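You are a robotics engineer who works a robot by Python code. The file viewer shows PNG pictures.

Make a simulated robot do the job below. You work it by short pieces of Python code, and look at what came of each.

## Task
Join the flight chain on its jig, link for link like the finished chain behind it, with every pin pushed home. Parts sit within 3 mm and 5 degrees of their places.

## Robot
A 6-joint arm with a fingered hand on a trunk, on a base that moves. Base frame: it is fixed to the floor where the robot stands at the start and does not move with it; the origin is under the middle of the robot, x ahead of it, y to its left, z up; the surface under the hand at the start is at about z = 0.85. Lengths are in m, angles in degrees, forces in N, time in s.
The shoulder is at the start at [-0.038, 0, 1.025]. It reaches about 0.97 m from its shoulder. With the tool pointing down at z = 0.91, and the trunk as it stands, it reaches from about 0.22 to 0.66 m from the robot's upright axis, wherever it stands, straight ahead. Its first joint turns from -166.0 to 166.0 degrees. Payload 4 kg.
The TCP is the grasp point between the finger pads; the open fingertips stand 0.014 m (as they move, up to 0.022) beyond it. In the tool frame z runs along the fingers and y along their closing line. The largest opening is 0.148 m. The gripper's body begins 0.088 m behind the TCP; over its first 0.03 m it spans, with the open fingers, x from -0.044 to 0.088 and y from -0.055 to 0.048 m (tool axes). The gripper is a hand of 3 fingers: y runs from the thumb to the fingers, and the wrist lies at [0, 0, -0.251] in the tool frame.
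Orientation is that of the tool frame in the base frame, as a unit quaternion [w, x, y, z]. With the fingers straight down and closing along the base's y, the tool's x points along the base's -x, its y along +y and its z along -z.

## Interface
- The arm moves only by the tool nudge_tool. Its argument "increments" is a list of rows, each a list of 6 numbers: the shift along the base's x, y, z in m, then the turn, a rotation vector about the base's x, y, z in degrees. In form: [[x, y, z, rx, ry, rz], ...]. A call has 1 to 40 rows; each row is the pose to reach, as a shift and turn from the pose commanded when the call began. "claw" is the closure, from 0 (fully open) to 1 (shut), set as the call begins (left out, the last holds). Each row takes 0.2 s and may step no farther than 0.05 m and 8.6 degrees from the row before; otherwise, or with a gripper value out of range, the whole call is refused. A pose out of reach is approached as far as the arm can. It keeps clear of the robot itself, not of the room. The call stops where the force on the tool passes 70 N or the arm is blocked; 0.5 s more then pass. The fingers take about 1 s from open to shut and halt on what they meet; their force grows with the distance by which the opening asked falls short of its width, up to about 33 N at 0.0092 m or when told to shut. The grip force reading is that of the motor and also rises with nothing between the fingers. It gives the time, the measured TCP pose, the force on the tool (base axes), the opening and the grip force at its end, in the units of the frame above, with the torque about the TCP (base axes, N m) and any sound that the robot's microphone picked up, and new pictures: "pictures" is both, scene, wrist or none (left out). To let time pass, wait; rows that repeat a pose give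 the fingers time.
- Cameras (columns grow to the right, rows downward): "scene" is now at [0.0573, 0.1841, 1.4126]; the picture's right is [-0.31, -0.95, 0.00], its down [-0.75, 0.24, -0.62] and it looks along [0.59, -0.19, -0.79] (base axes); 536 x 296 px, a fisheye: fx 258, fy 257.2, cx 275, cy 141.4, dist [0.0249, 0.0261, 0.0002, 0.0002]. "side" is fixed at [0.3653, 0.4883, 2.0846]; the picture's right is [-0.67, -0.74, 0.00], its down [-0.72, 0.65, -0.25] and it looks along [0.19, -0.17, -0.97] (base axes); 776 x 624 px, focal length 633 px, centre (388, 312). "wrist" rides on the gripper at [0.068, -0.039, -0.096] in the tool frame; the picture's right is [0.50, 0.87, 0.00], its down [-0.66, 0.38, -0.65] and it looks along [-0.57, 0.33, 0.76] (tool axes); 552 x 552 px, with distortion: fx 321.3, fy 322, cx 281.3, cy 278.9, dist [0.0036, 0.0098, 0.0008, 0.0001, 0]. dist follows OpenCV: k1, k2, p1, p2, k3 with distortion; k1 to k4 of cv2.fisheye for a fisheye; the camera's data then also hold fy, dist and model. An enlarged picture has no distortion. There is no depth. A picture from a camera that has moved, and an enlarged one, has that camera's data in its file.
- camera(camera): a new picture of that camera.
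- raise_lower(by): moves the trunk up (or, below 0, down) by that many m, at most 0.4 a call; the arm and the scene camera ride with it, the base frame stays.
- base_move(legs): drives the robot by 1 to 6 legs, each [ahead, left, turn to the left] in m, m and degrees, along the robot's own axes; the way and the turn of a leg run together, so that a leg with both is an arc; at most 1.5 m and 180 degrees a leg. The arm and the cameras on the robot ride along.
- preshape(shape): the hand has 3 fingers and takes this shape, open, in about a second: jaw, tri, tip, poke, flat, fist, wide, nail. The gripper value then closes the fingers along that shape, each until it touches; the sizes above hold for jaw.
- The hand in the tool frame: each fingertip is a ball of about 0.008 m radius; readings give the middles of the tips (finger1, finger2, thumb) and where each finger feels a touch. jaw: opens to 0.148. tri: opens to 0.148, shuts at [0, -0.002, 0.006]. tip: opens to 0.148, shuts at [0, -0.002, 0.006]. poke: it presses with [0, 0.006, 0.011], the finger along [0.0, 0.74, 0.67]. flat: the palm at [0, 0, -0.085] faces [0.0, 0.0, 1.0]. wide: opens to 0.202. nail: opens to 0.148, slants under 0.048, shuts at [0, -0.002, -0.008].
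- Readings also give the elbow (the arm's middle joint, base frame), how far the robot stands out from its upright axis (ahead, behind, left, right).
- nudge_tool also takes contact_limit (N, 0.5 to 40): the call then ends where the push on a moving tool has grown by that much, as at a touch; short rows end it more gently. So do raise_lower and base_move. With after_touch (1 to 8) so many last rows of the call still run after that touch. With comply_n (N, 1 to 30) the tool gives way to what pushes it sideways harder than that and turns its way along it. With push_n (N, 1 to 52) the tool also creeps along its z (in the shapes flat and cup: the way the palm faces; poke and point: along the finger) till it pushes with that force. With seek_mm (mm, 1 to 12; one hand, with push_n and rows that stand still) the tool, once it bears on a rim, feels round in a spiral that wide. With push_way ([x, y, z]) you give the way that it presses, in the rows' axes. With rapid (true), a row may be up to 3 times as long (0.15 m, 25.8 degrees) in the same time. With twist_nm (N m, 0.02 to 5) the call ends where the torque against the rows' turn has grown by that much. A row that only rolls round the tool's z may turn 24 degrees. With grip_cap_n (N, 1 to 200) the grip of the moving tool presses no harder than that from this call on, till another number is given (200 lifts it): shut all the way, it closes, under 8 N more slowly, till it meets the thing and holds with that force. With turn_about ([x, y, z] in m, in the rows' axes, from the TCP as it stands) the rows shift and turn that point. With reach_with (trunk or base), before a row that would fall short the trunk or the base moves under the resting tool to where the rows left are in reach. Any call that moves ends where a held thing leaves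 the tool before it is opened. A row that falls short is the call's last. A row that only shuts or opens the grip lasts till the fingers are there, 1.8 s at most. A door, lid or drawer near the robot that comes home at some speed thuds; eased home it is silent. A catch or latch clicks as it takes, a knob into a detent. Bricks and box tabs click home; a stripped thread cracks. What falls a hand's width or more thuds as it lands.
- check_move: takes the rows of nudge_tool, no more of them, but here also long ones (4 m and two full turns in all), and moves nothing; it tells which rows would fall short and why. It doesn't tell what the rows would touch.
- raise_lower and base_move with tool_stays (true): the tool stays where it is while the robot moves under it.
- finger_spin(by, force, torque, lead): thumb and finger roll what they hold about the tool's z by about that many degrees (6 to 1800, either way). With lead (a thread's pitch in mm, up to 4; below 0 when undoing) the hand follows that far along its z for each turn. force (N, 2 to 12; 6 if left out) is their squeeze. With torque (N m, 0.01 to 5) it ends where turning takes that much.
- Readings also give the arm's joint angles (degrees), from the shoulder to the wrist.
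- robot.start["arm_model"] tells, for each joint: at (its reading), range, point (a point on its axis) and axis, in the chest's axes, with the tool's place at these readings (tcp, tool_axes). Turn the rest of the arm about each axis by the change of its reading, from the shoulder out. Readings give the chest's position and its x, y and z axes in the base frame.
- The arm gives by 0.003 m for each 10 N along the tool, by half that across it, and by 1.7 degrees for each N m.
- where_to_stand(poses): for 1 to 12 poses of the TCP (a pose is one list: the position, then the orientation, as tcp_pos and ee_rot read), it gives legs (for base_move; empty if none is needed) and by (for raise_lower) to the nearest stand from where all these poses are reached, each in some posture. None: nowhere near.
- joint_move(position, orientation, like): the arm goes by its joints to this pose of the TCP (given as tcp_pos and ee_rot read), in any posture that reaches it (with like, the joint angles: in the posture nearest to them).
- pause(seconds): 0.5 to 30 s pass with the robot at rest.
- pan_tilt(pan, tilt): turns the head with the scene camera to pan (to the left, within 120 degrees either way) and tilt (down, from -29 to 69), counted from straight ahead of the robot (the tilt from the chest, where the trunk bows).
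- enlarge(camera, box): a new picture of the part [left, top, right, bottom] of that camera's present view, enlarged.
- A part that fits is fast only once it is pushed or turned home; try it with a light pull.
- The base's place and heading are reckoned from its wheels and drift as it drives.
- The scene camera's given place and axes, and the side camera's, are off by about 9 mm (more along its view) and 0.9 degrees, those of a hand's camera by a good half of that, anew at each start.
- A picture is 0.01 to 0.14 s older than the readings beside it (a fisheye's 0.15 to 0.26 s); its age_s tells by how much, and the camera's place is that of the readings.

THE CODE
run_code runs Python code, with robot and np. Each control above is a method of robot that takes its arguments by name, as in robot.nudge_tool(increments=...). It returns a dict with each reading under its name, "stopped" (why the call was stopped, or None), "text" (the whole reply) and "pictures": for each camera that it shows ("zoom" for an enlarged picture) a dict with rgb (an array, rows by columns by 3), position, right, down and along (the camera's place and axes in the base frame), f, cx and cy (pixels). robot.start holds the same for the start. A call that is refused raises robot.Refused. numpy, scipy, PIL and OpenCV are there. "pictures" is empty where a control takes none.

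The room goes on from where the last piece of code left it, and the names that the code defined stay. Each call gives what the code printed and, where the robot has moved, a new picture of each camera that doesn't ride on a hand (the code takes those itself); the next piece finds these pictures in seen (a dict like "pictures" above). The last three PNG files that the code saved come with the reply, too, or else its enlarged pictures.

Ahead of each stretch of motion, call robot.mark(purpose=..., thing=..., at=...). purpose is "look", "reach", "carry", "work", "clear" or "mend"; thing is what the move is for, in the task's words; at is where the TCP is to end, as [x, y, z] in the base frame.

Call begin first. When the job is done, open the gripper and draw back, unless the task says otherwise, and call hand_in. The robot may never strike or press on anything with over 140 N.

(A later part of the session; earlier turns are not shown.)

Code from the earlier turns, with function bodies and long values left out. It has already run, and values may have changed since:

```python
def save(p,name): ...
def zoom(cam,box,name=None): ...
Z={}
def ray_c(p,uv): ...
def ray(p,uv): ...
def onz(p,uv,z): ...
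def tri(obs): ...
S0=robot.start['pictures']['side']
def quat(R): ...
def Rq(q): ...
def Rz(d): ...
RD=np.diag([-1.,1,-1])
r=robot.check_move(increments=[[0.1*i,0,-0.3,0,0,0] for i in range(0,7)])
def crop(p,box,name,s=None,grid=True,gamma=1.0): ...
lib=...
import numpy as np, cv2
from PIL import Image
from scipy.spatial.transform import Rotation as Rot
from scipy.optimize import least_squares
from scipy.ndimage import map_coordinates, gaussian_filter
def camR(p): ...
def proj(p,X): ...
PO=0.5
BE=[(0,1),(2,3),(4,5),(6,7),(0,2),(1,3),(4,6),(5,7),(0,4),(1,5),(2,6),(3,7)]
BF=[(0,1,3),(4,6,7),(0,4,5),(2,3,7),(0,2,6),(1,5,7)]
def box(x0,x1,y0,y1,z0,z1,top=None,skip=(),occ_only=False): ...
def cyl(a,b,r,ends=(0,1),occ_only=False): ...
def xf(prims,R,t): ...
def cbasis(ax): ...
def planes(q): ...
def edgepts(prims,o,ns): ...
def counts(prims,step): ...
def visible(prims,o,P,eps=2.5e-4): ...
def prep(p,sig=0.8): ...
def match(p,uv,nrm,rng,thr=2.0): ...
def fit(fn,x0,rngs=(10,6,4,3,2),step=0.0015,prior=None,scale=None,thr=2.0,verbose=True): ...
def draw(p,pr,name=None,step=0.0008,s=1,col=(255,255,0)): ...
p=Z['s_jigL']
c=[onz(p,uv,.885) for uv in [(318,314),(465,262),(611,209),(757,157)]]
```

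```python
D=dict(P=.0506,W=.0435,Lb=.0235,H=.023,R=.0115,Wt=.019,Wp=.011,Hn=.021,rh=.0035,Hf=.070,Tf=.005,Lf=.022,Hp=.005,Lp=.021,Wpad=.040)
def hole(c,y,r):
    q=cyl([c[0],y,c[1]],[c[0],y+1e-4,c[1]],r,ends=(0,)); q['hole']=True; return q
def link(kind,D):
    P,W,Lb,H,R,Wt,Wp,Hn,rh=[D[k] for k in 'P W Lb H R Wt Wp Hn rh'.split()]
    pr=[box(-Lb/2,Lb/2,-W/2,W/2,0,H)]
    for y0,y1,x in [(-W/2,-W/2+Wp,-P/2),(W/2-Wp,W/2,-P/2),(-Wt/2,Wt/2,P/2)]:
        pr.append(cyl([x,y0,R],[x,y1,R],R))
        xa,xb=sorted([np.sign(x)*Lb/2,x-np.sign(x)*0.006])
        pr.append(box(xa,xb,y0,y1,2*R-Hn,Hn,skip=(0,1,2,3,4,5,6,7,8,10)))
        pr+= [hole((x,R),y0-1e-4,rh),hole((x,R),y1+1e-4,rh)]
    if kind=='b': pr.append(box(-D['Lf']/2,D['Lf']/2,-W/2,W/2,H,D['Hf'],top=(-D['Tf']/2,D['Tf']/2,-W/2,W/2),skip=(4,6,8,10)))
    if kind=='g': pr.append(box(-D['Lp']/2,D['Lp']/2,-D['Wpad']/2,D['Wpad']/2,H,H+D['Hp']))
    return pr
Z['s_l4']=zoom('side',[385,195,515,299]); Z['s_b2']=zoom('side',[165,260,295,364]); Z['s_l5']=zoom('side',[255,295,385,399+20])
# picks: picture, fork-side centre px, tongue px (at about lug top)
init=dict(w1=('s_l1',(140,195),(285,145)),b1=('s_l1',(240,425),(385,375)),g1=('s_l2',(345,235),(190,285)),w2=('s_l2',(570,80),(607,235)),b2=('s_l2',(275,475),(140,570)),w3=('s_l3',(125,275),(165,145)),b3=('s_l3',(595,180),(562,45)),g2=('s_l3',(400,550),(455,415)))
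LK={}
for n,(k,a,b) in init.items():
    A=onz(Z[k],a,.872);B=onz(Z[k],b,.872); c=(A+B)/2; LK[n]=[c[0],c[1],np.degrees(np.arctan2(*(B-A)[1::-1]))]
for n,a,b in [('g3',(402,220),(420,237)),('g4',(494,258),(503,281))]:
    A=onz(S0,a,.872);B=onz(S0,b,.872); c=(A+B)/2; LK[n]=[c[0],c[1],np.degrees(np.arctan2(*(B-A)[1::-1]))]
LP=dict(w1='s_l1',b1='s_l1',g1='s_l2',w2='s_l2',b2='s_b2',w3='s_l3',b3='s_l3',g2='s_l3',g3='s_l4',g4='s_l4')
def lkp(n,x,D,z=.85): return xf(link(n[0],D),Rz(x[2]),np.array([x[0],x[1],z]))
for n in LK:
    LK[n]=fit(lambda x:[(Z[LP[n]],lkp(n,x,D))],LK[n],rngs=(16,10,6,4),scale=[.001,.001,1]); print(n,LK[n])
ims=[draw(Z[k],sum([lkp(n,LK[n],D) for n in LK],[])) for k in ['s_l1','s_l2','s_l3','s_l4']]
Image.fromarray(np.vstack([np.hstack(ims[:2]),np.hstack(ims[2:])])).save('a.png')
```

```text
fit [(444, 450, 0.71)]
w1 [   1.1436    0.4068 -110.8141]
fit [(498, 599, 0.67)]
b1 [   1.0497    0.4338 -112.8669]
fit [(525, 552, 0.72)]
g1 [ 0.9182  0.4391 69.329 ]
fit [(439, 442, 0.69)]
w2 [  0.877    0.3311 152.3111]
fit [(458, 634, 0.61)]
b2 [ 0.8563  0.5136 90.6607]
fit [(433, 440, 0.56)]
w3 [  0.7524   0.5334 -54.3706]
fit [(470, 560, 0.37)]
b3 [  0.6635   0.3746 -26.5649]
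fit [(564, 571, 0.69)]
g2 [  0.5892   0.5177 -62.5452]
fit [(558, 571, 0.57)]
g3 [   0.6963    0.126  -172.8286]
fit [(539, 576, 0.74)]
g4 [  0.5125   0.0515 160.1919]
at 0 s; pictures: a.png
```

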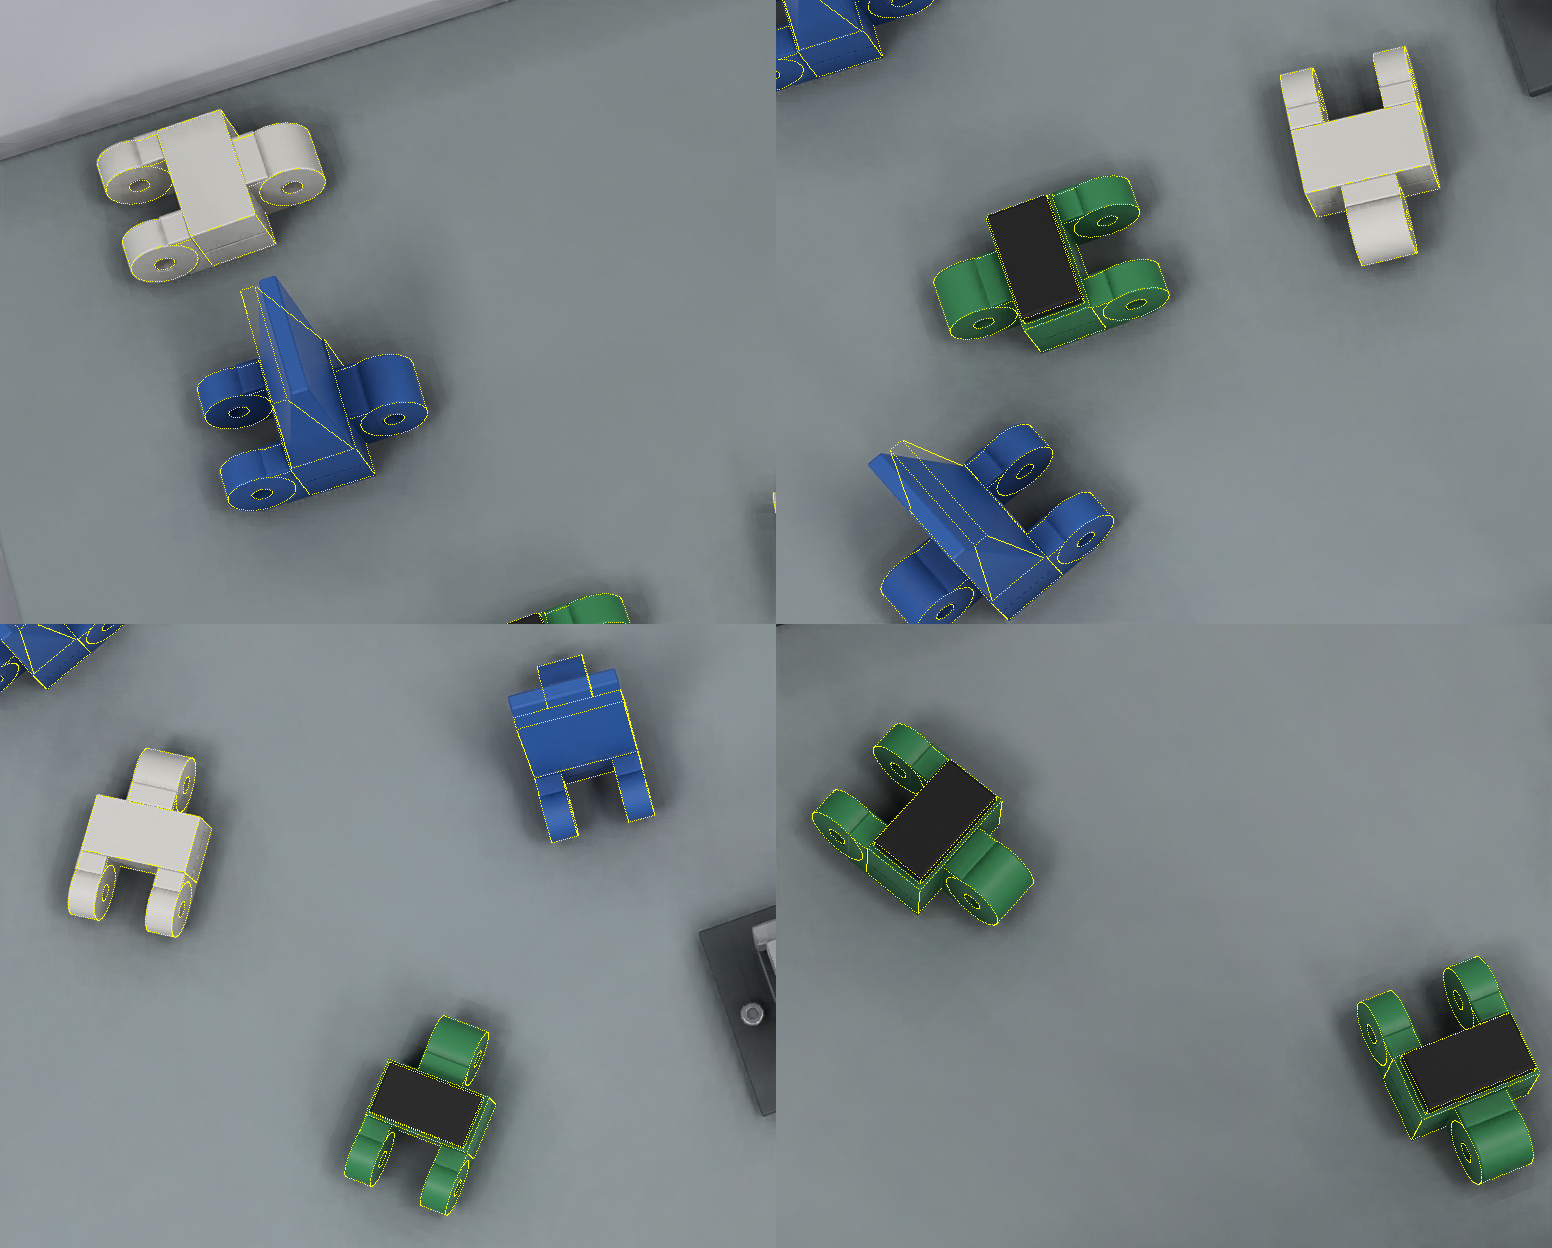

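```python
import time
D.update(Xf=.006,Hf=.073,Xb=0.0,Xp=0.0,Xbody=0.0)
def link(kind,D):
    P,W,Lb,H,R,Wt,Wp,Hn,rh=[D[k] for k in 'P W Lb H R Wt Wp Hn rh'.split()]; xb=D['Xbody']
    pr=[box(xb-Lb/2,xb+Lb/2,-W/2,W/2,0,H)]
    for y0,y1,x in [(-W/2,-W/2+Wp,-P/2),(W/2-Wp,W/2,-P/2),(-Wt/2,Wt/2,P/2)]:
        pr.append(cyl([x,y0,R],[x,y1,R],R))
        xa,xc=sorted([xb+np.sign(x)*Lb/2,x-np.sign(x)*0.006])
        pr.append(box(xa,xc,y0,y1,2*R-Hn,Hn,skip=(0,1,2,3,4,5,6,7,8,10)))
        pr+= [hole((x,R),y0-1e-4,rh),hole((x,R),y1+1e-4,rh)]
    if kind=='b': pr.append(box(D['Xb']-D['Lf']/2,D['Xb']+D['Lf']/2,-W/2,W/2,H,D['Hf'],top=(D['Xf']-D['Tf']/2,D['Xf']+D['Tf']/2,-W/2,W/2),skip=(4,6,8,10)))
    if kind=='g': pr.append(box(D['Xp']-D['Lp']/2,D['Xp']+D['Lp']/2,-D['Wpad']/2,D['Wpad']/2,H,H+D['Hp']))
    return pr
def camadj(p,d):
    q={k:v for k,v in p.items()}; prep(p); q['_g']=p['_g']
    R=camR(p); q['R']=R@Rot.from_rotvec(np.radians(d[3:6])).as_matrix(); q['position']=np.array(p['position'])+R@np.array(d[:3]); return q
keys=list(D); names=list(LK)
def un(x):
    d=dict(zip(keys,x[:len(keys)])); L=x[len(keys):len(keys)+30].reshape(10,3); return d,L
def fn(x):
    d,L=un(x); return [(Z[LP[n]],lkp(n,L[i],d)) for i,n in enumerate(names)]
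x0=np.r_[[D[k] for k in keys],np.concatenate([LK[n] for n in names])]
t=time.time()
x=fit(fn,x0,rngs=(7,4,2.5),step=0.002,scale=np.r_[[.001]*len(keys),[.001,.001,1]*10],prior=lambda x:(x[:len(keys)]-x0[:len(keys)])/.002)
print(time.time()-t)
D,L=un(x); LK={n:L[i] for i,n in enumerate(names)}
print({k:round(v*1000,2) for k,v in D.items()}); print(LK)
ims=[draw(Z[k],sum([lkp(n,LK[n],D) for n in LK],[])) for k in ['s_l1','s_l2']]
Image.fromarray(np.hstack(ims)).save('a.png')
Z['s_jigM']=zoom('side',[440,270,570,374]); Z['s_jigR']=zoom('side',[520,240,650,344],'b.png')
Z['c_jigR']=zoom('scene',[300,135,385,200],'c.png')
```

```text
fit [(325, 330, 0.53), (435, 463, 0.41), (395, 418, 0.45), (322, 328, 0.34), (431, 458, 0.4), (313, 322, 0.29), (394, 395, 0.3), (418, 426, 0.32), (409, 425, 0.45), (410, 427, 0.43)]
42.04320669174194
{'P': np.float64(49.88), 'W': np.float64(43.9), 'Lb': np.float64(23.87), 'H': np.float64(24.02), 'R': np.float64(11.92), 'Wt': np.float64(18.98), 'Wp': np.float64(11.16), 'Hn': np.float64(23.47), 'rh': np.float64(3.63), 'Hf': np.float64(72.86), 'Tf': np.float64(5.91), 'Lf': np.float64(21.64), 'Hp': np.float64(2.69), 'Lp': np.float64(22.17), 'Wpad': np.float64(40.91), 'Xf': np.float64(7.93), 'Xb': np.float64(0.12), 'Xp': np.float64(0.01), 'Xbody': np.float64(0.04)}
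{'w1': array([   1.1433,    0.4069, -110.7772]), 'b1': array([   1.0496,    0.4341, -112.9029]), 'g1': array([ 0.918 ,  0.4393, 69.4664]), 'w2': array([  0.8768,   0.3311, 152.2095]), 'b2': array([ 0.856 ,  0.5137, 90.7886]), 'w3': array([  0.7522,   0.5334, -54.4499]), 'b3': array([  0.6635,   0.3747, -26.5475]), 'g2': array([  0.5892,   0.5175, -62.5666]), 'g3': array([   0.6963,    0.1263, -172.832 ]), 'g4': array([  0.5125,   0.0515, 160.5606])}
at 0 s; pictures: a.png, b.png, c.png
```

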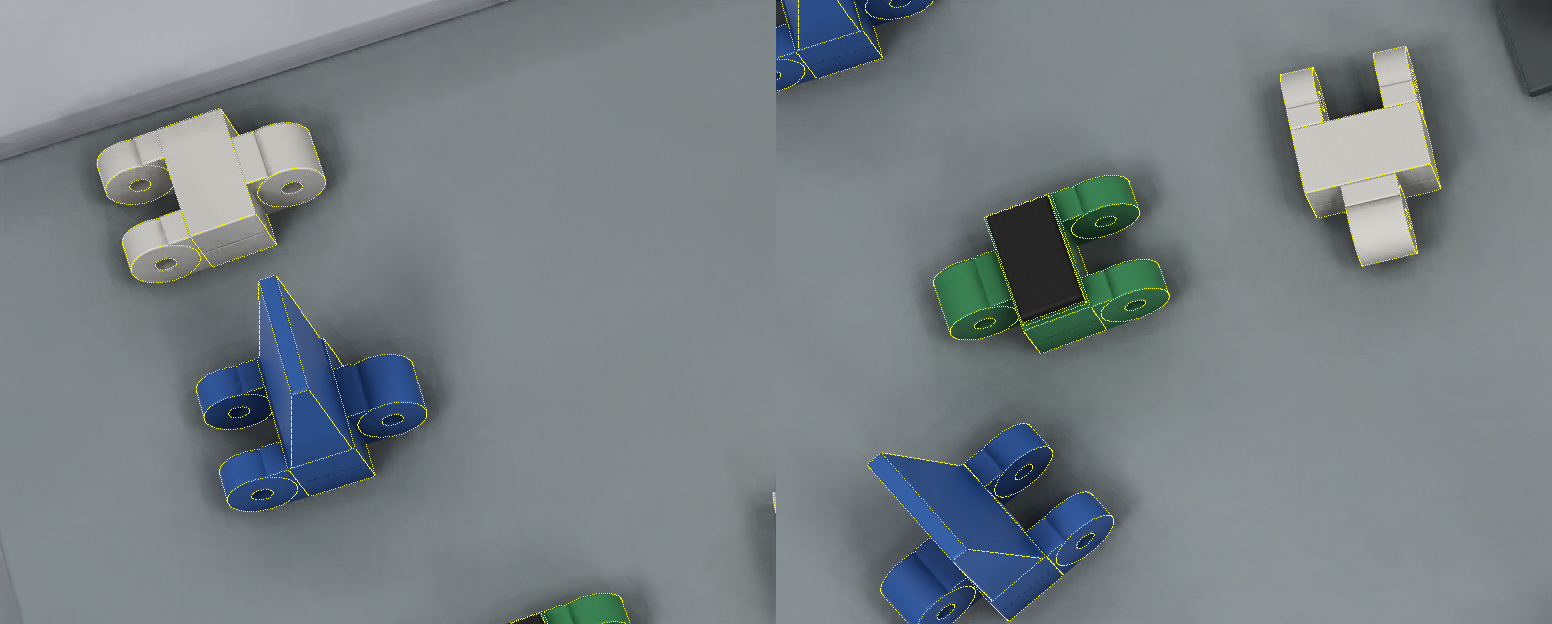

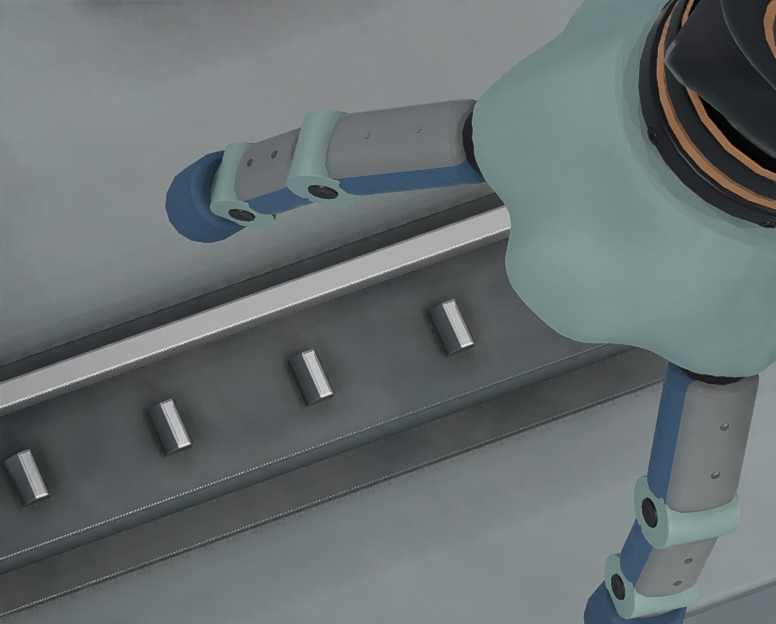

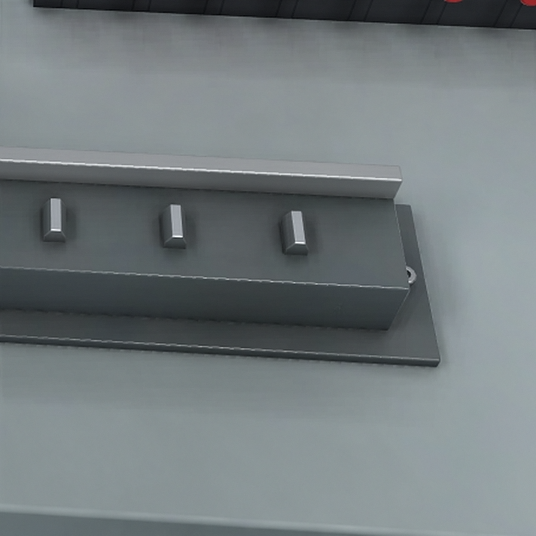

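```python
D.update(P=.05,W=.044,Lb=.024,H=.024,R=.012,Wt=.019,Wp=.0112,Hn=.0235,rh=.0036,Hf=.073,Tf=.006,Lf=.022,Hp=.003,Lp=.022,Wpad=.041,Xf=.008,Xb=0,Xp=0,Xbody=0)
Z['c_l1']=zoom('scene',[105,40,185,110]); Z['c_l2']=zoom('scene',[98,98,178,170]); Z['c_g3']=zoom('scene',[205,70,260,125])
Z['w_l1']=zoom('wrist',[180,170,272,262]); Z['w_l2']=zoom('wrist',[180,260,272,352]); Z['w_l3']=zoom('wrist',[315,310,455,450]); Z['w_jigL']=zoom('wrist',[330,230,430,330]); Z['w_jigM']=zoom('wrist',[220,100,360,240]); Z['w_jigR']=zoom('wrist',[130,0,270,140]); Z['w_mod']=zoom('wrist',[110,300,270,460])
ALL=sum([lkp(n,LK[n],D) for n in LK],[])
CS={'c_l1':['w1','b1','g1','w2','b2'],'c_l2':['w3','b3','g2'],'c_g3':['g3'],'c_g4':['g4']}
WS={'w_l1':['g4'],'w_l2':['g3'],'w_l3':['b3','g2','w3','b2']}
ims=[draw(Z[k],ALL) for k in CS]; ims2=[draw(Z[k],ALL)[:536,:536] for k in WS]
Image.fromarray(np.vstack([np.hstack(ims[:3]),np.hstack(ims2)])).save('a.png')
```

```text
at 0 s; pictures: a.png
```

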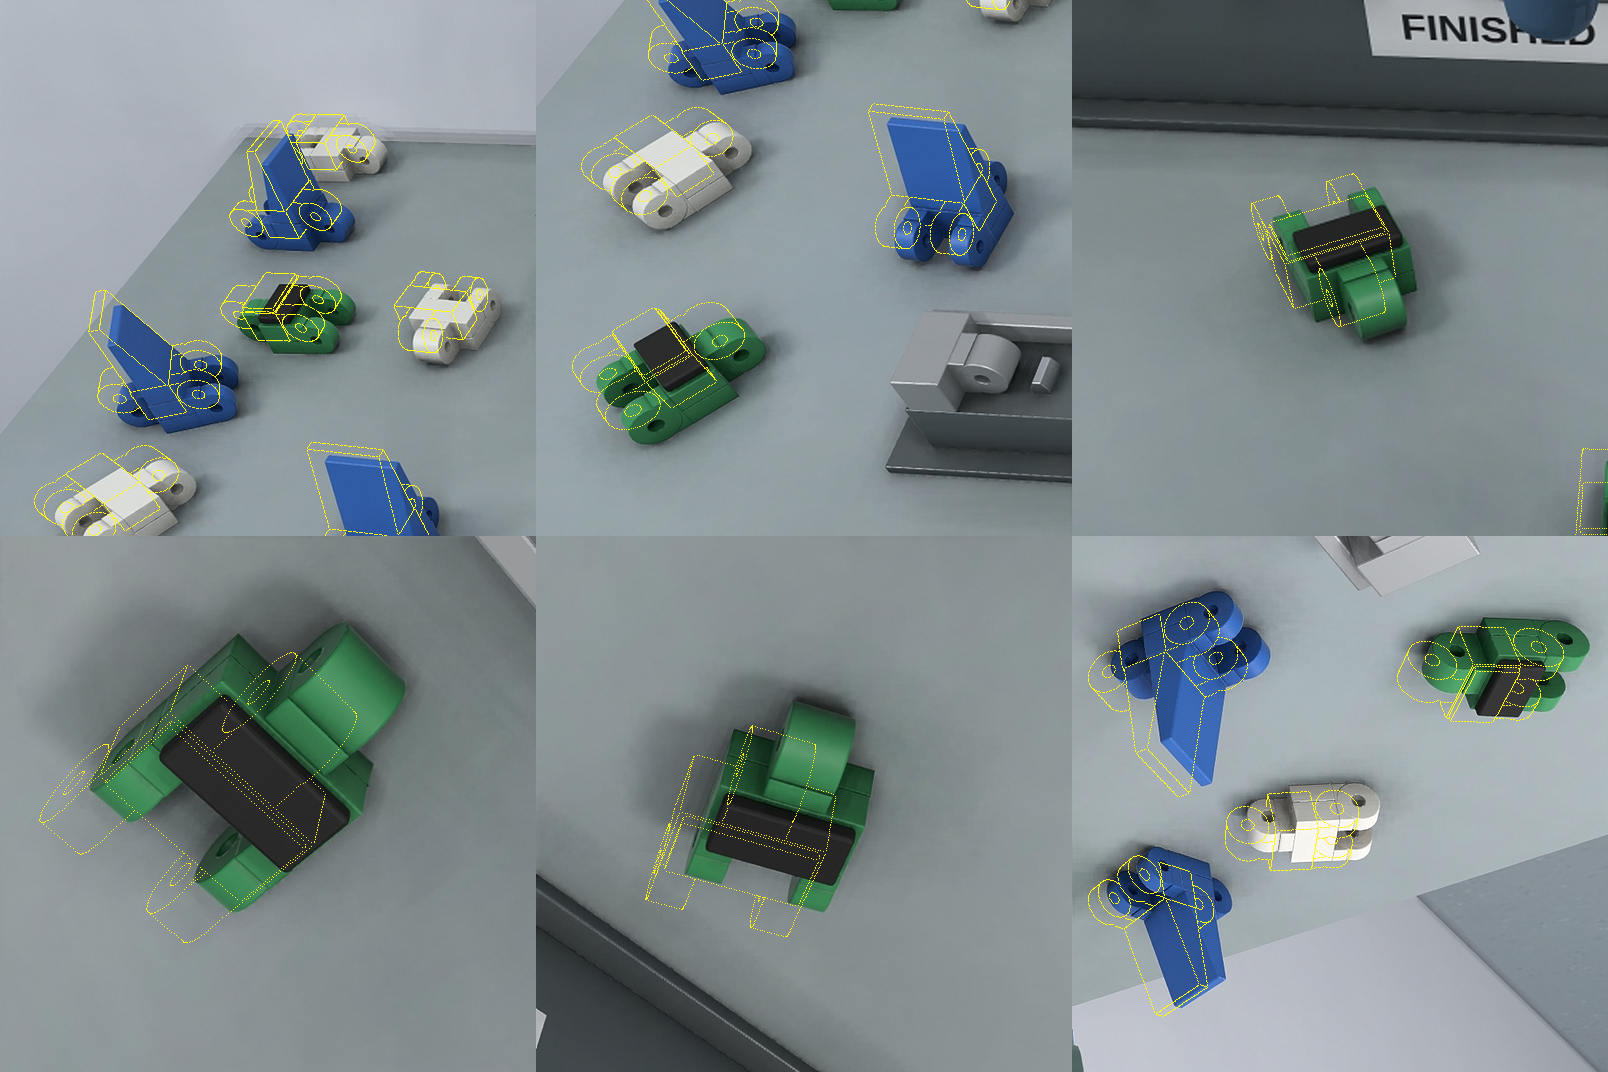

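```python
def lkc(n): return np.array([LK[n][0],LK[n][1],.865])
def initcam(obs):
    def r(d):
        return np.r_[np.concatenate([(proj(camadj(Z[k],d),lkc(n))[0]-proj(Z[k],lkc(n))[0]-np.array(o))/2 for k,n,o in obs]),d[:3]/.015,d[3:]/1.5]
    return least_squares(r,np.zeros(6),x_scale=[.01]*3+[1]*3).x
dC=initcam([('c_l1','w1',(15,14)),('c_l1','b2',(18,14)),('c_l2','g2',(20,13)),('c_l2','b3',(19,12)),('c_g3','g3',(22,13))])
dW=initcam([('w_l1','g4',(50,-30)),('w_l2','g3',(41,-27)),('w_l3','b3',(24,-14)),('w_l3','g2',(24,-10)),('w_l3','w3',(22,-10))])
sc6=[.001]*3+[.1]*3
dC=fit(lambda d:[(camadj(Z[k],d),sum([lkp(n,LK[n],D) for n in v],[])) for k,v in CS.items()],dC,rngs=(8,5,3,2),step=.003,scale=sc6); print(dC,fit.sd)
dW=fit(lambda d:[(camadj(Z[k],d),sum([lkp(n,LK[n],D) for n in v],[])) for k,v in WS.items()],dW,rngs=(8,5,3,2),step=.003,scale=sc6); print(dW,fit.sd)
ims=[draw(camadj(Z[k],dC),ALL) for k in CS]; ims2=[draw(camadj(Z[k],dW),ALL)[:536,:536] for k in WS]
Image.fromarray(np.vstack([np.hstack(ims[:3]),np.hstack(ims2)])).save('a.png')
cj=camadj(Z['c_jigL'],dC)
for a,b in [((113,311),(93,219)),((184,284),(138,219)),((229,413),(107,292)),((158,434),(58,290)),((151,461),(74,319)),((108,523),(53,380)),((97,290),(100,215)),((332,334),(215,293)),((480,283),(319,298))]:
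    print(tri([(Z['s_jigL'],a),(cj,b)]))
```

```text
fit [(1044, 1116, 0.4), (687, 726, 0.4), (232, 255, 0.44), (243, 266, 0.35)]
[-0.003  -0.004  -0.0005  0.0114 -0.4792  0.4551] [0.0002 0.0002 0.0002 0.0135 0.0163 0.0072]
fit [(243, 268, 0.59), (218, 256, 0.43), (904, 963, 0.43)]
[-0.0065  0.0066 -0.0002 -0.0216 -0.5194 -0.4077] [0.0002 0.0002 0.0002 0.0202 0.0198 0.0112]
(array([0.5418, 0.3776, 0.913 ]), [np.float64(0.0003863220487248228), np.float64(0.00038632204872477815)])
(array([0.5328, 0.3559, 0.9154]), [np.float64(3.328379461498674e-05), np.float64(3.32837946149745e-05)])
(array([0.4936, 0.3719, 0.9142]), [np.float64(0.00070808287796984), np.float64(0.0007080828779698637)])
(array([0.5032, 0.3932, 0.9133]), [np.float64(3.698321832547405e-05), np.float64(3.6983218325422575e-05)])
(array([0.5021, 0.397 , 0.8902]), [np.float64(0.0020253577826092302), np.float64(0.002025357782609257)])
(array([0.4993, 0.4198, 0.8541]), [np.float64(1.7822837321821582e-05), np.float64(1.782283732178323e-05)])
(array([0.551 , 0.3768, 0.9054]), [np.float64(0.00023134381732776407), np.float64(0.00023134381732787133)])
(array([0.4923, 0.3292, 0.8962]), [np.float64(0.00030163894039368275), np.float64(0.00030163894039369376)])
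(array([0.473 , 0.2828, 0.8965]), [np.float64(0.00067009160240993), np.float64(0.0006700916024099744)])
at 0 s; pictures: a.png
```

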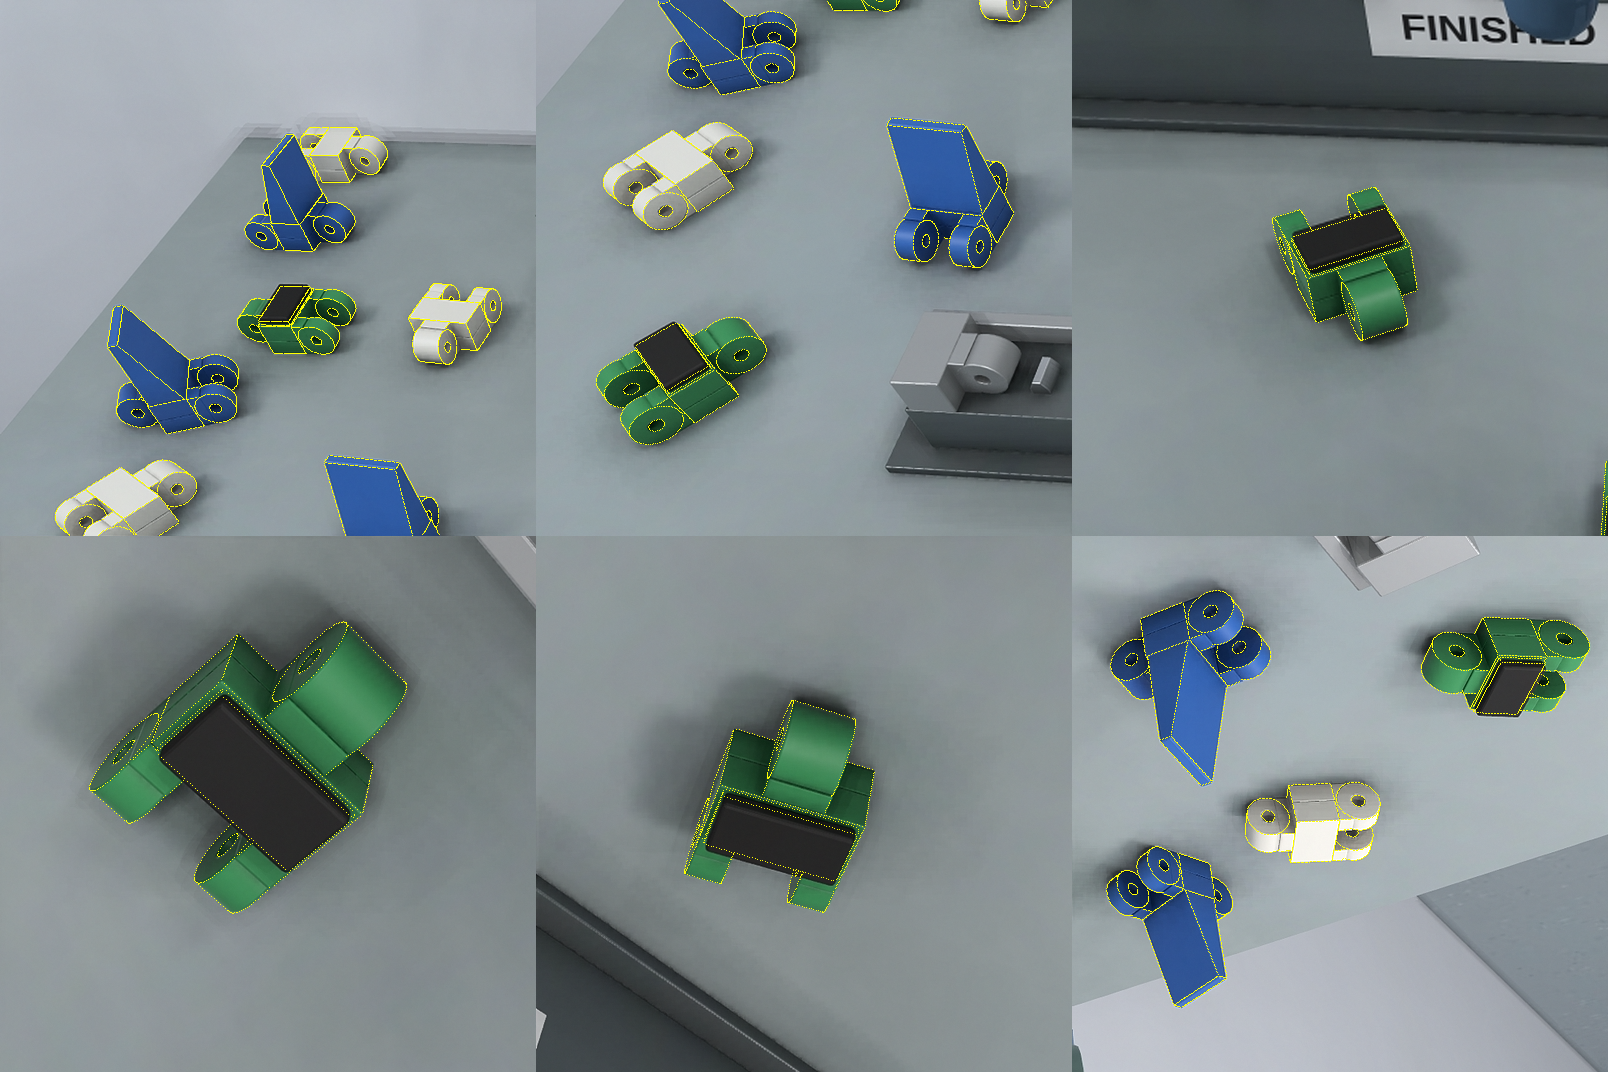

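```python
ang=np.degrees(np.arctan2(-.047,-.019)); RJ=Rz(ang)
oj=onz(Z['s_jigL'],(318,314),.8962)-RJ@np.array([.025,0,0]); oj[2]=.85
def J(X): return (np.asarray(X)-oj)@RJ*1000
print(ang,oj)
sj=Z['s_jigL']; cr=camadj(Z['c_jigR'],dC); ck=camadj(Z['c_rack'],dC)
for nm,p,uv,z in [('anch BL',sj,(113,311),.914),('anch BR',sj,(184,284),.914),('anch FR',sj,(229,413),.914),('beam FL',sj,(151,461),.89),('plate FL',sj,(108,523),.854),('plate BL',sj,(29,296),.854),('fence BL',sj,(96,290),.905),('fence FL',sj,(103,313),.905),('beam FR',cr,(409,288),.89),('plate FR',cr,(440,360),.854),('fence FR',cr,(402,180),.905),('rib10',cr,(298,224),.8962),('rib top a',sj,(305,293),.8962),('rib top b',sj,(332,334),.8962),('rib bot',sj,(312,345),.89)]:
    print(nm,J(onz(p,uv,z)).round(1))
sr=Z['s_rack']
for nm,a,b in [('rack BL top',(57,350),(39,145)),('rack FL top',(96,439),(40,184)),('rack FL bot',(74,470),(36,217)),('rack BR top',(709,130),(453,162)),('rack FR top',(751,214),(470,204)),('head1 face',(133,452),(60,198)),('head5 face',(402,359),(233,205)),('tip1',(93,355),(59,152))]:
    X,e=tri([(sr,a),(ck,b)]); print(nm,J(X).round(1),np.round(e,4))
sm=Z['s_modL']; cm=camadj(Z['c_modL'],dC)
for nm,a,b in [('stand BL top',(33,278),(70,220)),('stand FL top',(80,415),(40,279)),('stand FL bot',(111,514),(88,422)),('plate FL',(68,571),(44,439)),('head1',(203,392),(106,272)),('head2',(350,344),(210,275)),('w top FR',(297,314),(183,238))]:
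    X,e=tri([(sm,a),(cm,b)]); print(nm,J(X).round(1),np.round(e,4))
for nm,uv in [('tFL',(212,495)),('tBL',(120,166)),('tF',(560,385)),('tBR',(673,2)),('standFR',(570,131))]: print(nm,J(onz(S0,uv,.85)).round(1))
print('robot',J([0,0,.85]))
for n in LK: print(n,J(lkc(n)).round(1),round((LK[n][2]-ang+180)%360-180,1))
```

```text
-112.01128319791937 [0.5092 0.3517 0.85  ]
anch BL [-36.5  20.   64. ]
anch BR [-12.7  20.5  64. ]
anch FR [-13.3 -22.6  64. ]
beam FL [-40.5 -25.2  40. ]
plate FL [-59.5 -34.7   4. ]
plate BL [-59.1  44.6   4. ]
fence BL [-39.1  29.7  55. ]
fence FL [-39.4  22.   55. ]
beam FR [520.4 -23.5  40. ]
plate FR [541.3 -35.8   4. ]
fence FR [520.4  20.   55. ]
rib10 [477.    1.2  46.2]
rib top a [23.4  7.8 46.2]
rib top b [27.  -7.5 46.2]
rib bot [20.2 -7.8 40. ]
rack BL top [372.6 207.8  43.2] [0.0008 0.0008]
rack FL top [372.4 157.9  44.1] [0.0002 0.0002]
rack FL bot [372.2 159.1  -0. ] [0.0003 0.0003]
rack BR top [733.4 206.9  41.7] [0.0003 0.0003]
rack FR top [733.2 158.1  40.2] [0.0003 0.0003]
head1 face [389.4 147.2  38.6] [0.0003 0.0003]
head5 face [535.  146.8  38.9] [0.0004 0.0004]
tip1 [389.6 200.   42.4] [0.0001 0.0001]
stand BL top [-37.6 421.2  89.9] [0.0003 0.0003]
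stand FL top [-38.  369.4  89.7] [0.0001 0.0001]
stand FL bot [-37.4 369.9   6.3] [0.0006 0.0006]
plate FL [-57.6 355.8   4.9] [0.0002 0.0002]
head1 [  1.6 357.1 102.8] [0.0001 0.0001]
head2 [ 51.9 356.4 103.3] [0.0004 0.0004]
w top FR [ 38.5 367.2 115. ] [0.0004 0.0004]
tFL [-395.2 -106.8    0. ]
tBL [-394.   612.4    0. ]
tF [ 301.4 -139.2    0. ]
tBR [903.4 583.4   0. ]
standFR [545.4 361.    0. ]
robot [ 516.8862 -340.287     0.    ]
w1 [-288.9  567.2   15. ] 1.2
b1 [-279.   470.1   15. ] -0.9
g1 [-234.4  346.1   15. ] -178.5
w2 [-118.7  348.5   15. ] -95.8
b2 [-280.2  260.8   15. ] -157.2
w3 [-259.5  157.1   15. ] 57.6
b3 [-79.1 134.4  15. ] 85.5
g2 [-183.8   12.    15. ] 49.4
g3 [138.9 257.9  15. ] -60.8
g4 [277.1 115.6  15. ] -87.4
at 0 s; pictures: none, as the robot has not moved
```

```python
G=dict(zj=.040,xa=-.040,xb=.520,yf=-.023,yb=.030,fy=.0225,fz=.055,px0=-.060,px1=.540,py0=-.035,py1=.044,pz=.004,ax0=-.037,ax1=-.013,ay=.022,rb=.0048,rt=.002,ry=.008,ryt=.008,rz=.0062)
def jig(G,D=None):
    D=D or globals()['D']; g=G; z=g['zj']
    pr=[box(g['px0'],g['px1'],g['py0'],g['py1'],0,g['pz'],skip=(4,6,8,10)),box(g['xa'],g['xb'],g['yf'],g['yb'],g['pz'],z,skip=(7,11)),box(g['xa'],g['xb'],g['fy'],g['yb'],z,g['fz'],skip=(4,6,10)),
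        box(g['ax0'],g['ax1'],-g['ay'],g['ay'],z,z+.024),cyl([0,-D['Wt']/2,z+.012],[0,D['Wt']/2,z+.012],.012),box(g['ax1'],-.006,-D['Wt']/2,D['Wt']/2,z,z+.0235,skip=(0,1,2,3,4,5,6,7,8,10)),hole((0,z+.012),-D['Wt']/2-2e-4,D['rh'])]
    for i in range(10):
        x=.025+.05*i; pr.append(box(x-g['rb'],x+g['rb'],-g['ry'],g['ry'],z,z+g['rz'],top=(x-g['rt'],x+g['rt'],-g['ryt'],g['ryt'])))
    return pr
PN=dict(rH=.007,LH=.012,rS=.003,LS=.043)
def pin(PN,tip=0.004):
    # origin: inner face of the head, +y along the shaft
    return [cyl([0,-PN['LH'],0],[0,0,0],PN['rH']),cyl([0,0,0],[0,PN['LS']-tip,0],PN['rS'],ends=())]
K=dict(L=.360,Wd=.050,h=.042,x1=.018,dx=.036,zp=.040,yp=0.0)
def rack(K,PN,pins=range(10)):
    pr=[box(0,K['L'],0,K['Wd'],0,K['h'],occ_only=False)]
    pr[0]['hole']=False
    for i in pins: pr+=xf(pin(PN),np.eye(3),np.array([K['x1']+i*K['dx'],K['yp'],K['zp']]))
    return pr
SEQ='wbgwgbgwgb'
M=dict(h=.090,xa=-.039,xb=.525,yf=-.022,yb=.030,px0=-.059,px1=.545,py0=-.035,py1=.044,pz=.004,yp=-.022)
def model(M,PN):
    pr=[box(M['px0'],M['px1'],M['py0'],M['py1'],0,M['pz'],skip=(4,6,8,10)),box(M['xa'],M['xb'],M['yf'],M['yb'],M['pz'],M['h'])]
    for i,k in enumerate(SEQ):
        pr+=xf([q for q in link(k,D) if not q.get('hole')],np.eye(3),np.array([.025+.05*i,0,M['h']]))
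        pr+=xf(pin(PN)[:1],np.eye(3),np.array([.05*i,M['yp'],M['h']+.012]))
    return pr
def at(pr,x,z=.85): return xf(pr,Rz(x[2]),np.array([x[0],x[1],z]))
def fromJ(x,y): return (oj+RJ@np.array([x,y,0]))[:2]
XJ=np.r_[oj[:2],ang]; XK=np.r_[fromJ(.3723,.1585),ang]; XM=np.r_[fromJ(.0015,.3905),ang-0.2]
Z['s_modM']=zoom('side',[390,95,520,199]);Z['s_modR']=zoom('side',[470,60,600,164]);Z['s_rackL']=zoom('side',[515,160,645,264]);Z['s_rackR']=zoom('side',[590,130,720,234])
Z['c_jigM']=zoom('scene',[220,130,310,195]);Z['c_rackL']=zoom('scene',[300,90,365,140]);Z['c_rackR']=zoom('scene',[360,90,430,145]);Z['c_modR']=zoom('scene',[295,25,365,92])
dS=np.zeros(6)
def pic(k): return camadj(Z[k],dict(s=dS,c=dC,w=dW)[k[0]])
def fitobj(fn,X,dicts,pics,rngs=(8,5,3,2),step=.004,sig=.003):
    ks=[(i,k) for i,d in enumerate(dicts) for k in d]
    x0=np.r_[X,[dicts[i][k] for i,k in ks]]
    def un(x):
        ds=[dict() for d in dicts]
        for (i,k),v in zip(ks,x[3:]): ds[i][k]=v
        return ds
    P=[pic(k) for k in pics]
    def f(x):
        pr=at(fn(*un(x)),x[:3]); return [(p,pr) for p in P]
    x=fit(f,x0,rngs=rngs,step=step,scale=np.r_[.001,.001,.1,[.001]*len(ks)],prior=lambda x:(x[3:]-x0[3:])/sig)
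    return x[:3],un(x)
t=time.time()
XJ,(G,)=fitobj(jig,XJ,[G],['s_jigL','s_jigM','c_jigL','c_jigM','c_jigR','w_jigL','w_jigM'],step=.003)
print(XJ,{k:round(float(v)*1000,1) for k,v in G.items()},time.time()-t)
def mosaic(ims,name,cols=3,w=536):
    ims=[cv2.resize(i,(w,int(i.shape[0]*w/i.shape[1])),interpolation=cv2.INTER_AREA) if i.shape[1]>w+30 else i[:,:w] for i in ims]
    h=max(i.shape[0] for i in ims); ims=[np.pad(i,((0,h-i.shape[0]),(0,w-i.shape[1]),(0,0))) for i in ims]
    while len(ims)%cols: ims.append(np.zeros_like(ims[0]))
    Image.fromarray(np.vstack([np.hstack(ims[i:i+cols]) for i in range(0,len(ims),cols)])).save(name)
mosaic([draw(pic(k),at(jig(G),XJ)) for k in ['s_jigL','c_jigL','c_jigM','c_jigR','w_jigL','w_jigM']],'a.png')
```

```text
fit [(480, 528, 0.24), (338, 354, 0.22), (370, 386, 0.4), (290, 295, 0.73), (238, 246, 0.54), (330, 341, 0.43), (232, 239, 0.53)]
[   0.5086    0.3515 -112.2276] {'zj': 39.8, 'xa': -40.0, 'xb': 520.3, 'yf': -21.8, 'yb': 31.0, 'fy': 22.9, 'fz': 53.2, 'px0': -60.1, 'px1': 540.7, 'py0': -34.6, 'py1': 45.0, 'pz': 5.4, 'ax0': -36.9, 'ax1': -13.4, 'ay': 21.8, 'rb': 3.9, 'rt': 2.2, 'ry': 7.1, 'ryt': 8.1, 'rz': 9.2} 31.714186429977417
at 0 s; pictures: a.png
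```

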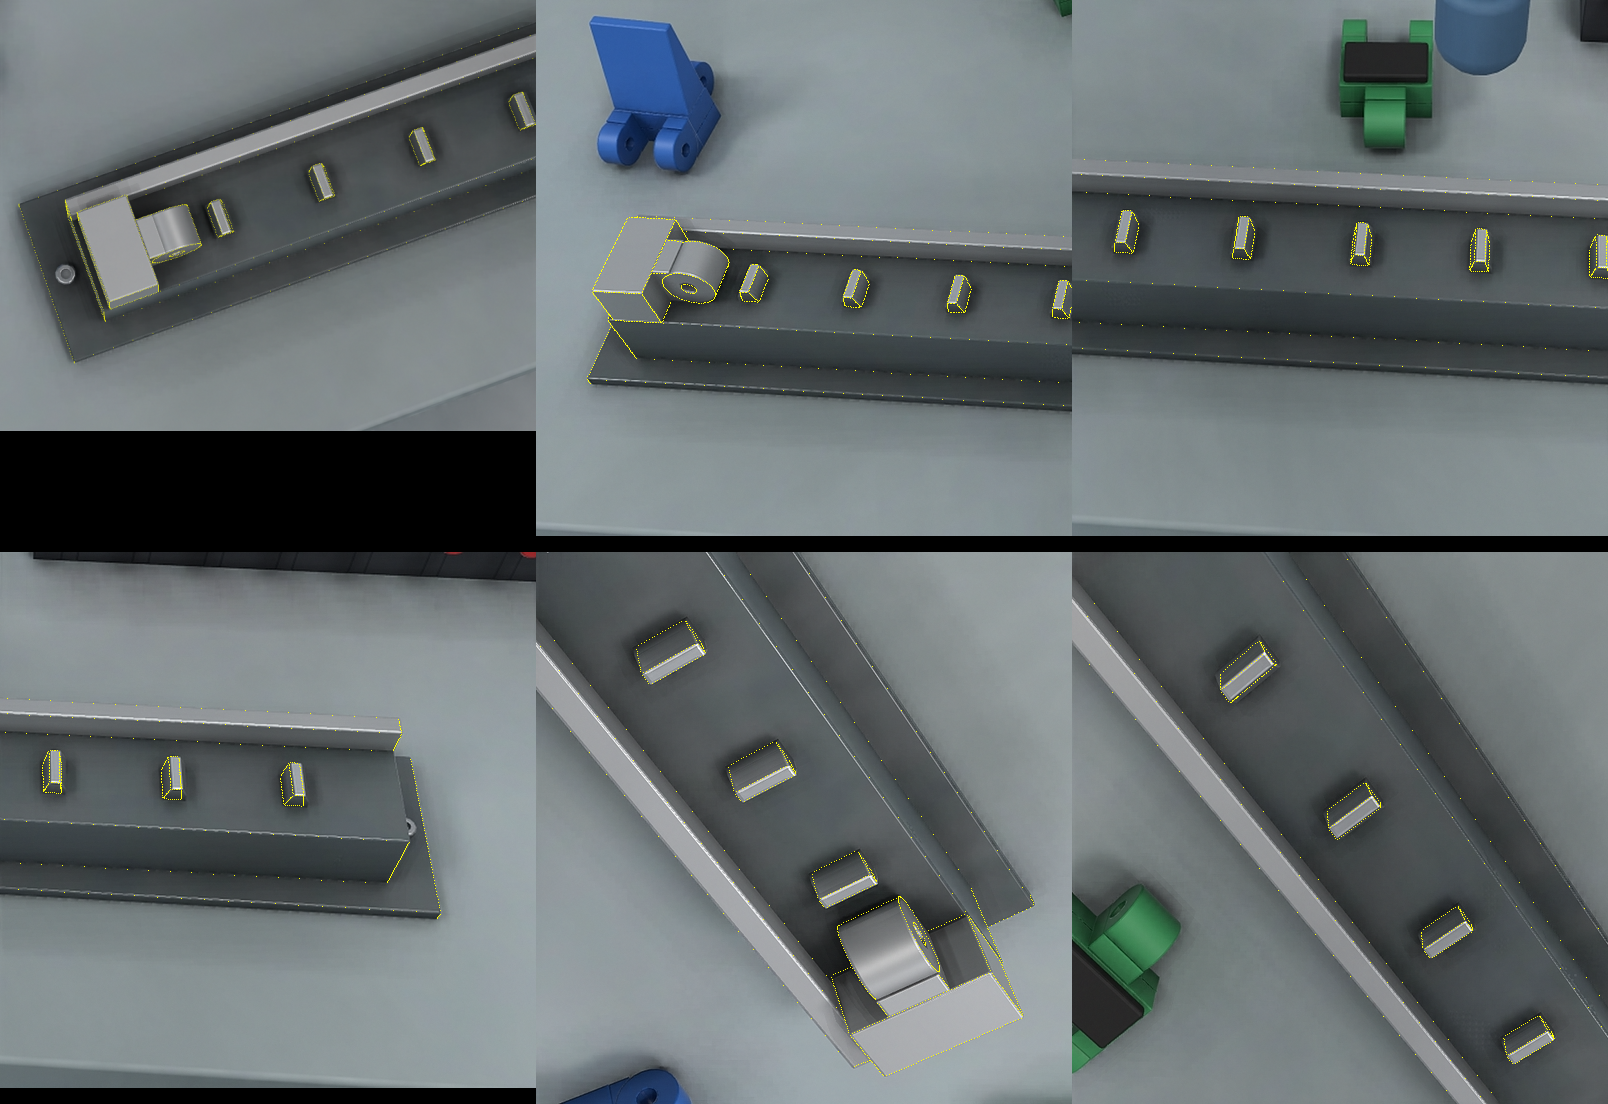

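```python
t=time.time()
def rack(K,PN,pins=range(10)):
    b=box(0,K['L'],0,K['Wd'],0,K['h']); b['hole']=True   # edges only; pins lie in grooves
    pr=[b,box(0,K['L'],0.0002,K['Wd'],0,K['zp']-.003,occ_only=True)]
    for i in pins: pr+=xf(pin(PN),np.eye(3),np.array([K['x1']+i*K['dx'],K['yp'],K['zp']]))
    return pr
XK,(K,PN)=fitobj(rack,XK,[K,PN],['s_rackL','c_rackL','c_rackR','s_rack'],step=.003)
print(XK,{k:round(float(v)*1000,1) for k,v in {**K,**PN}.items()},time.time()-t)
mosaic([draw(pic(k),at(rack(K,PN),XK)) for k in ['s_rackL','c_rackL','c_rackR','w_rack']],'a.png',cols=2,w=776)
XM,(M,)=fitobj(lambda M:model(M,PN),XM,[M],['s_modL','s_modR','c_modL'],step=.006,rngs=(8,4,2))
print(XM,{k:round(float(v)*1000,1) for k,v in M.items()},time.time()-t)
mosaic([draw(pic(k),at(model(M,PN),XM)) for k in ['s_modL','s_modM','s_modR','c_modL']],'b.png',cols=2,w=776)
```

```text
fit [(472, 520, 0.32), (371, 392, 0.4), (394, 418, 0.31), (692, 768, 0.39)]
[   0.5168   -0.0524 -112.2139] {'L': 361.1, 'Wd': 50.2, 'h': 42.0, 'x1': 18.7, 'dx': 36.2, 'zp': 38.4, 'yp': -0.7, 'rH': 7.1, 'LH': 12.3, 'rS': 3.5, 'LS': 43.0} 12.82978630065918
fit [(512, 568, 0.49), (421, 473, 0.63), (473, 488, 0.5)]
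[   0.8698    0.2036 -112.2035] {'h': 90.8, 'xa': -40.2, 'xb': 520.8, 'yf': -20.9, 'yb': 30.7, 'px0': -60.1, 'px1': 543.5, 'py0': -34.2, 'py1': 45.6, 'pz': 5.5, 'yp': -22.4} 34.837604999542236
at 0 s; pictures: a.png, b.png
```

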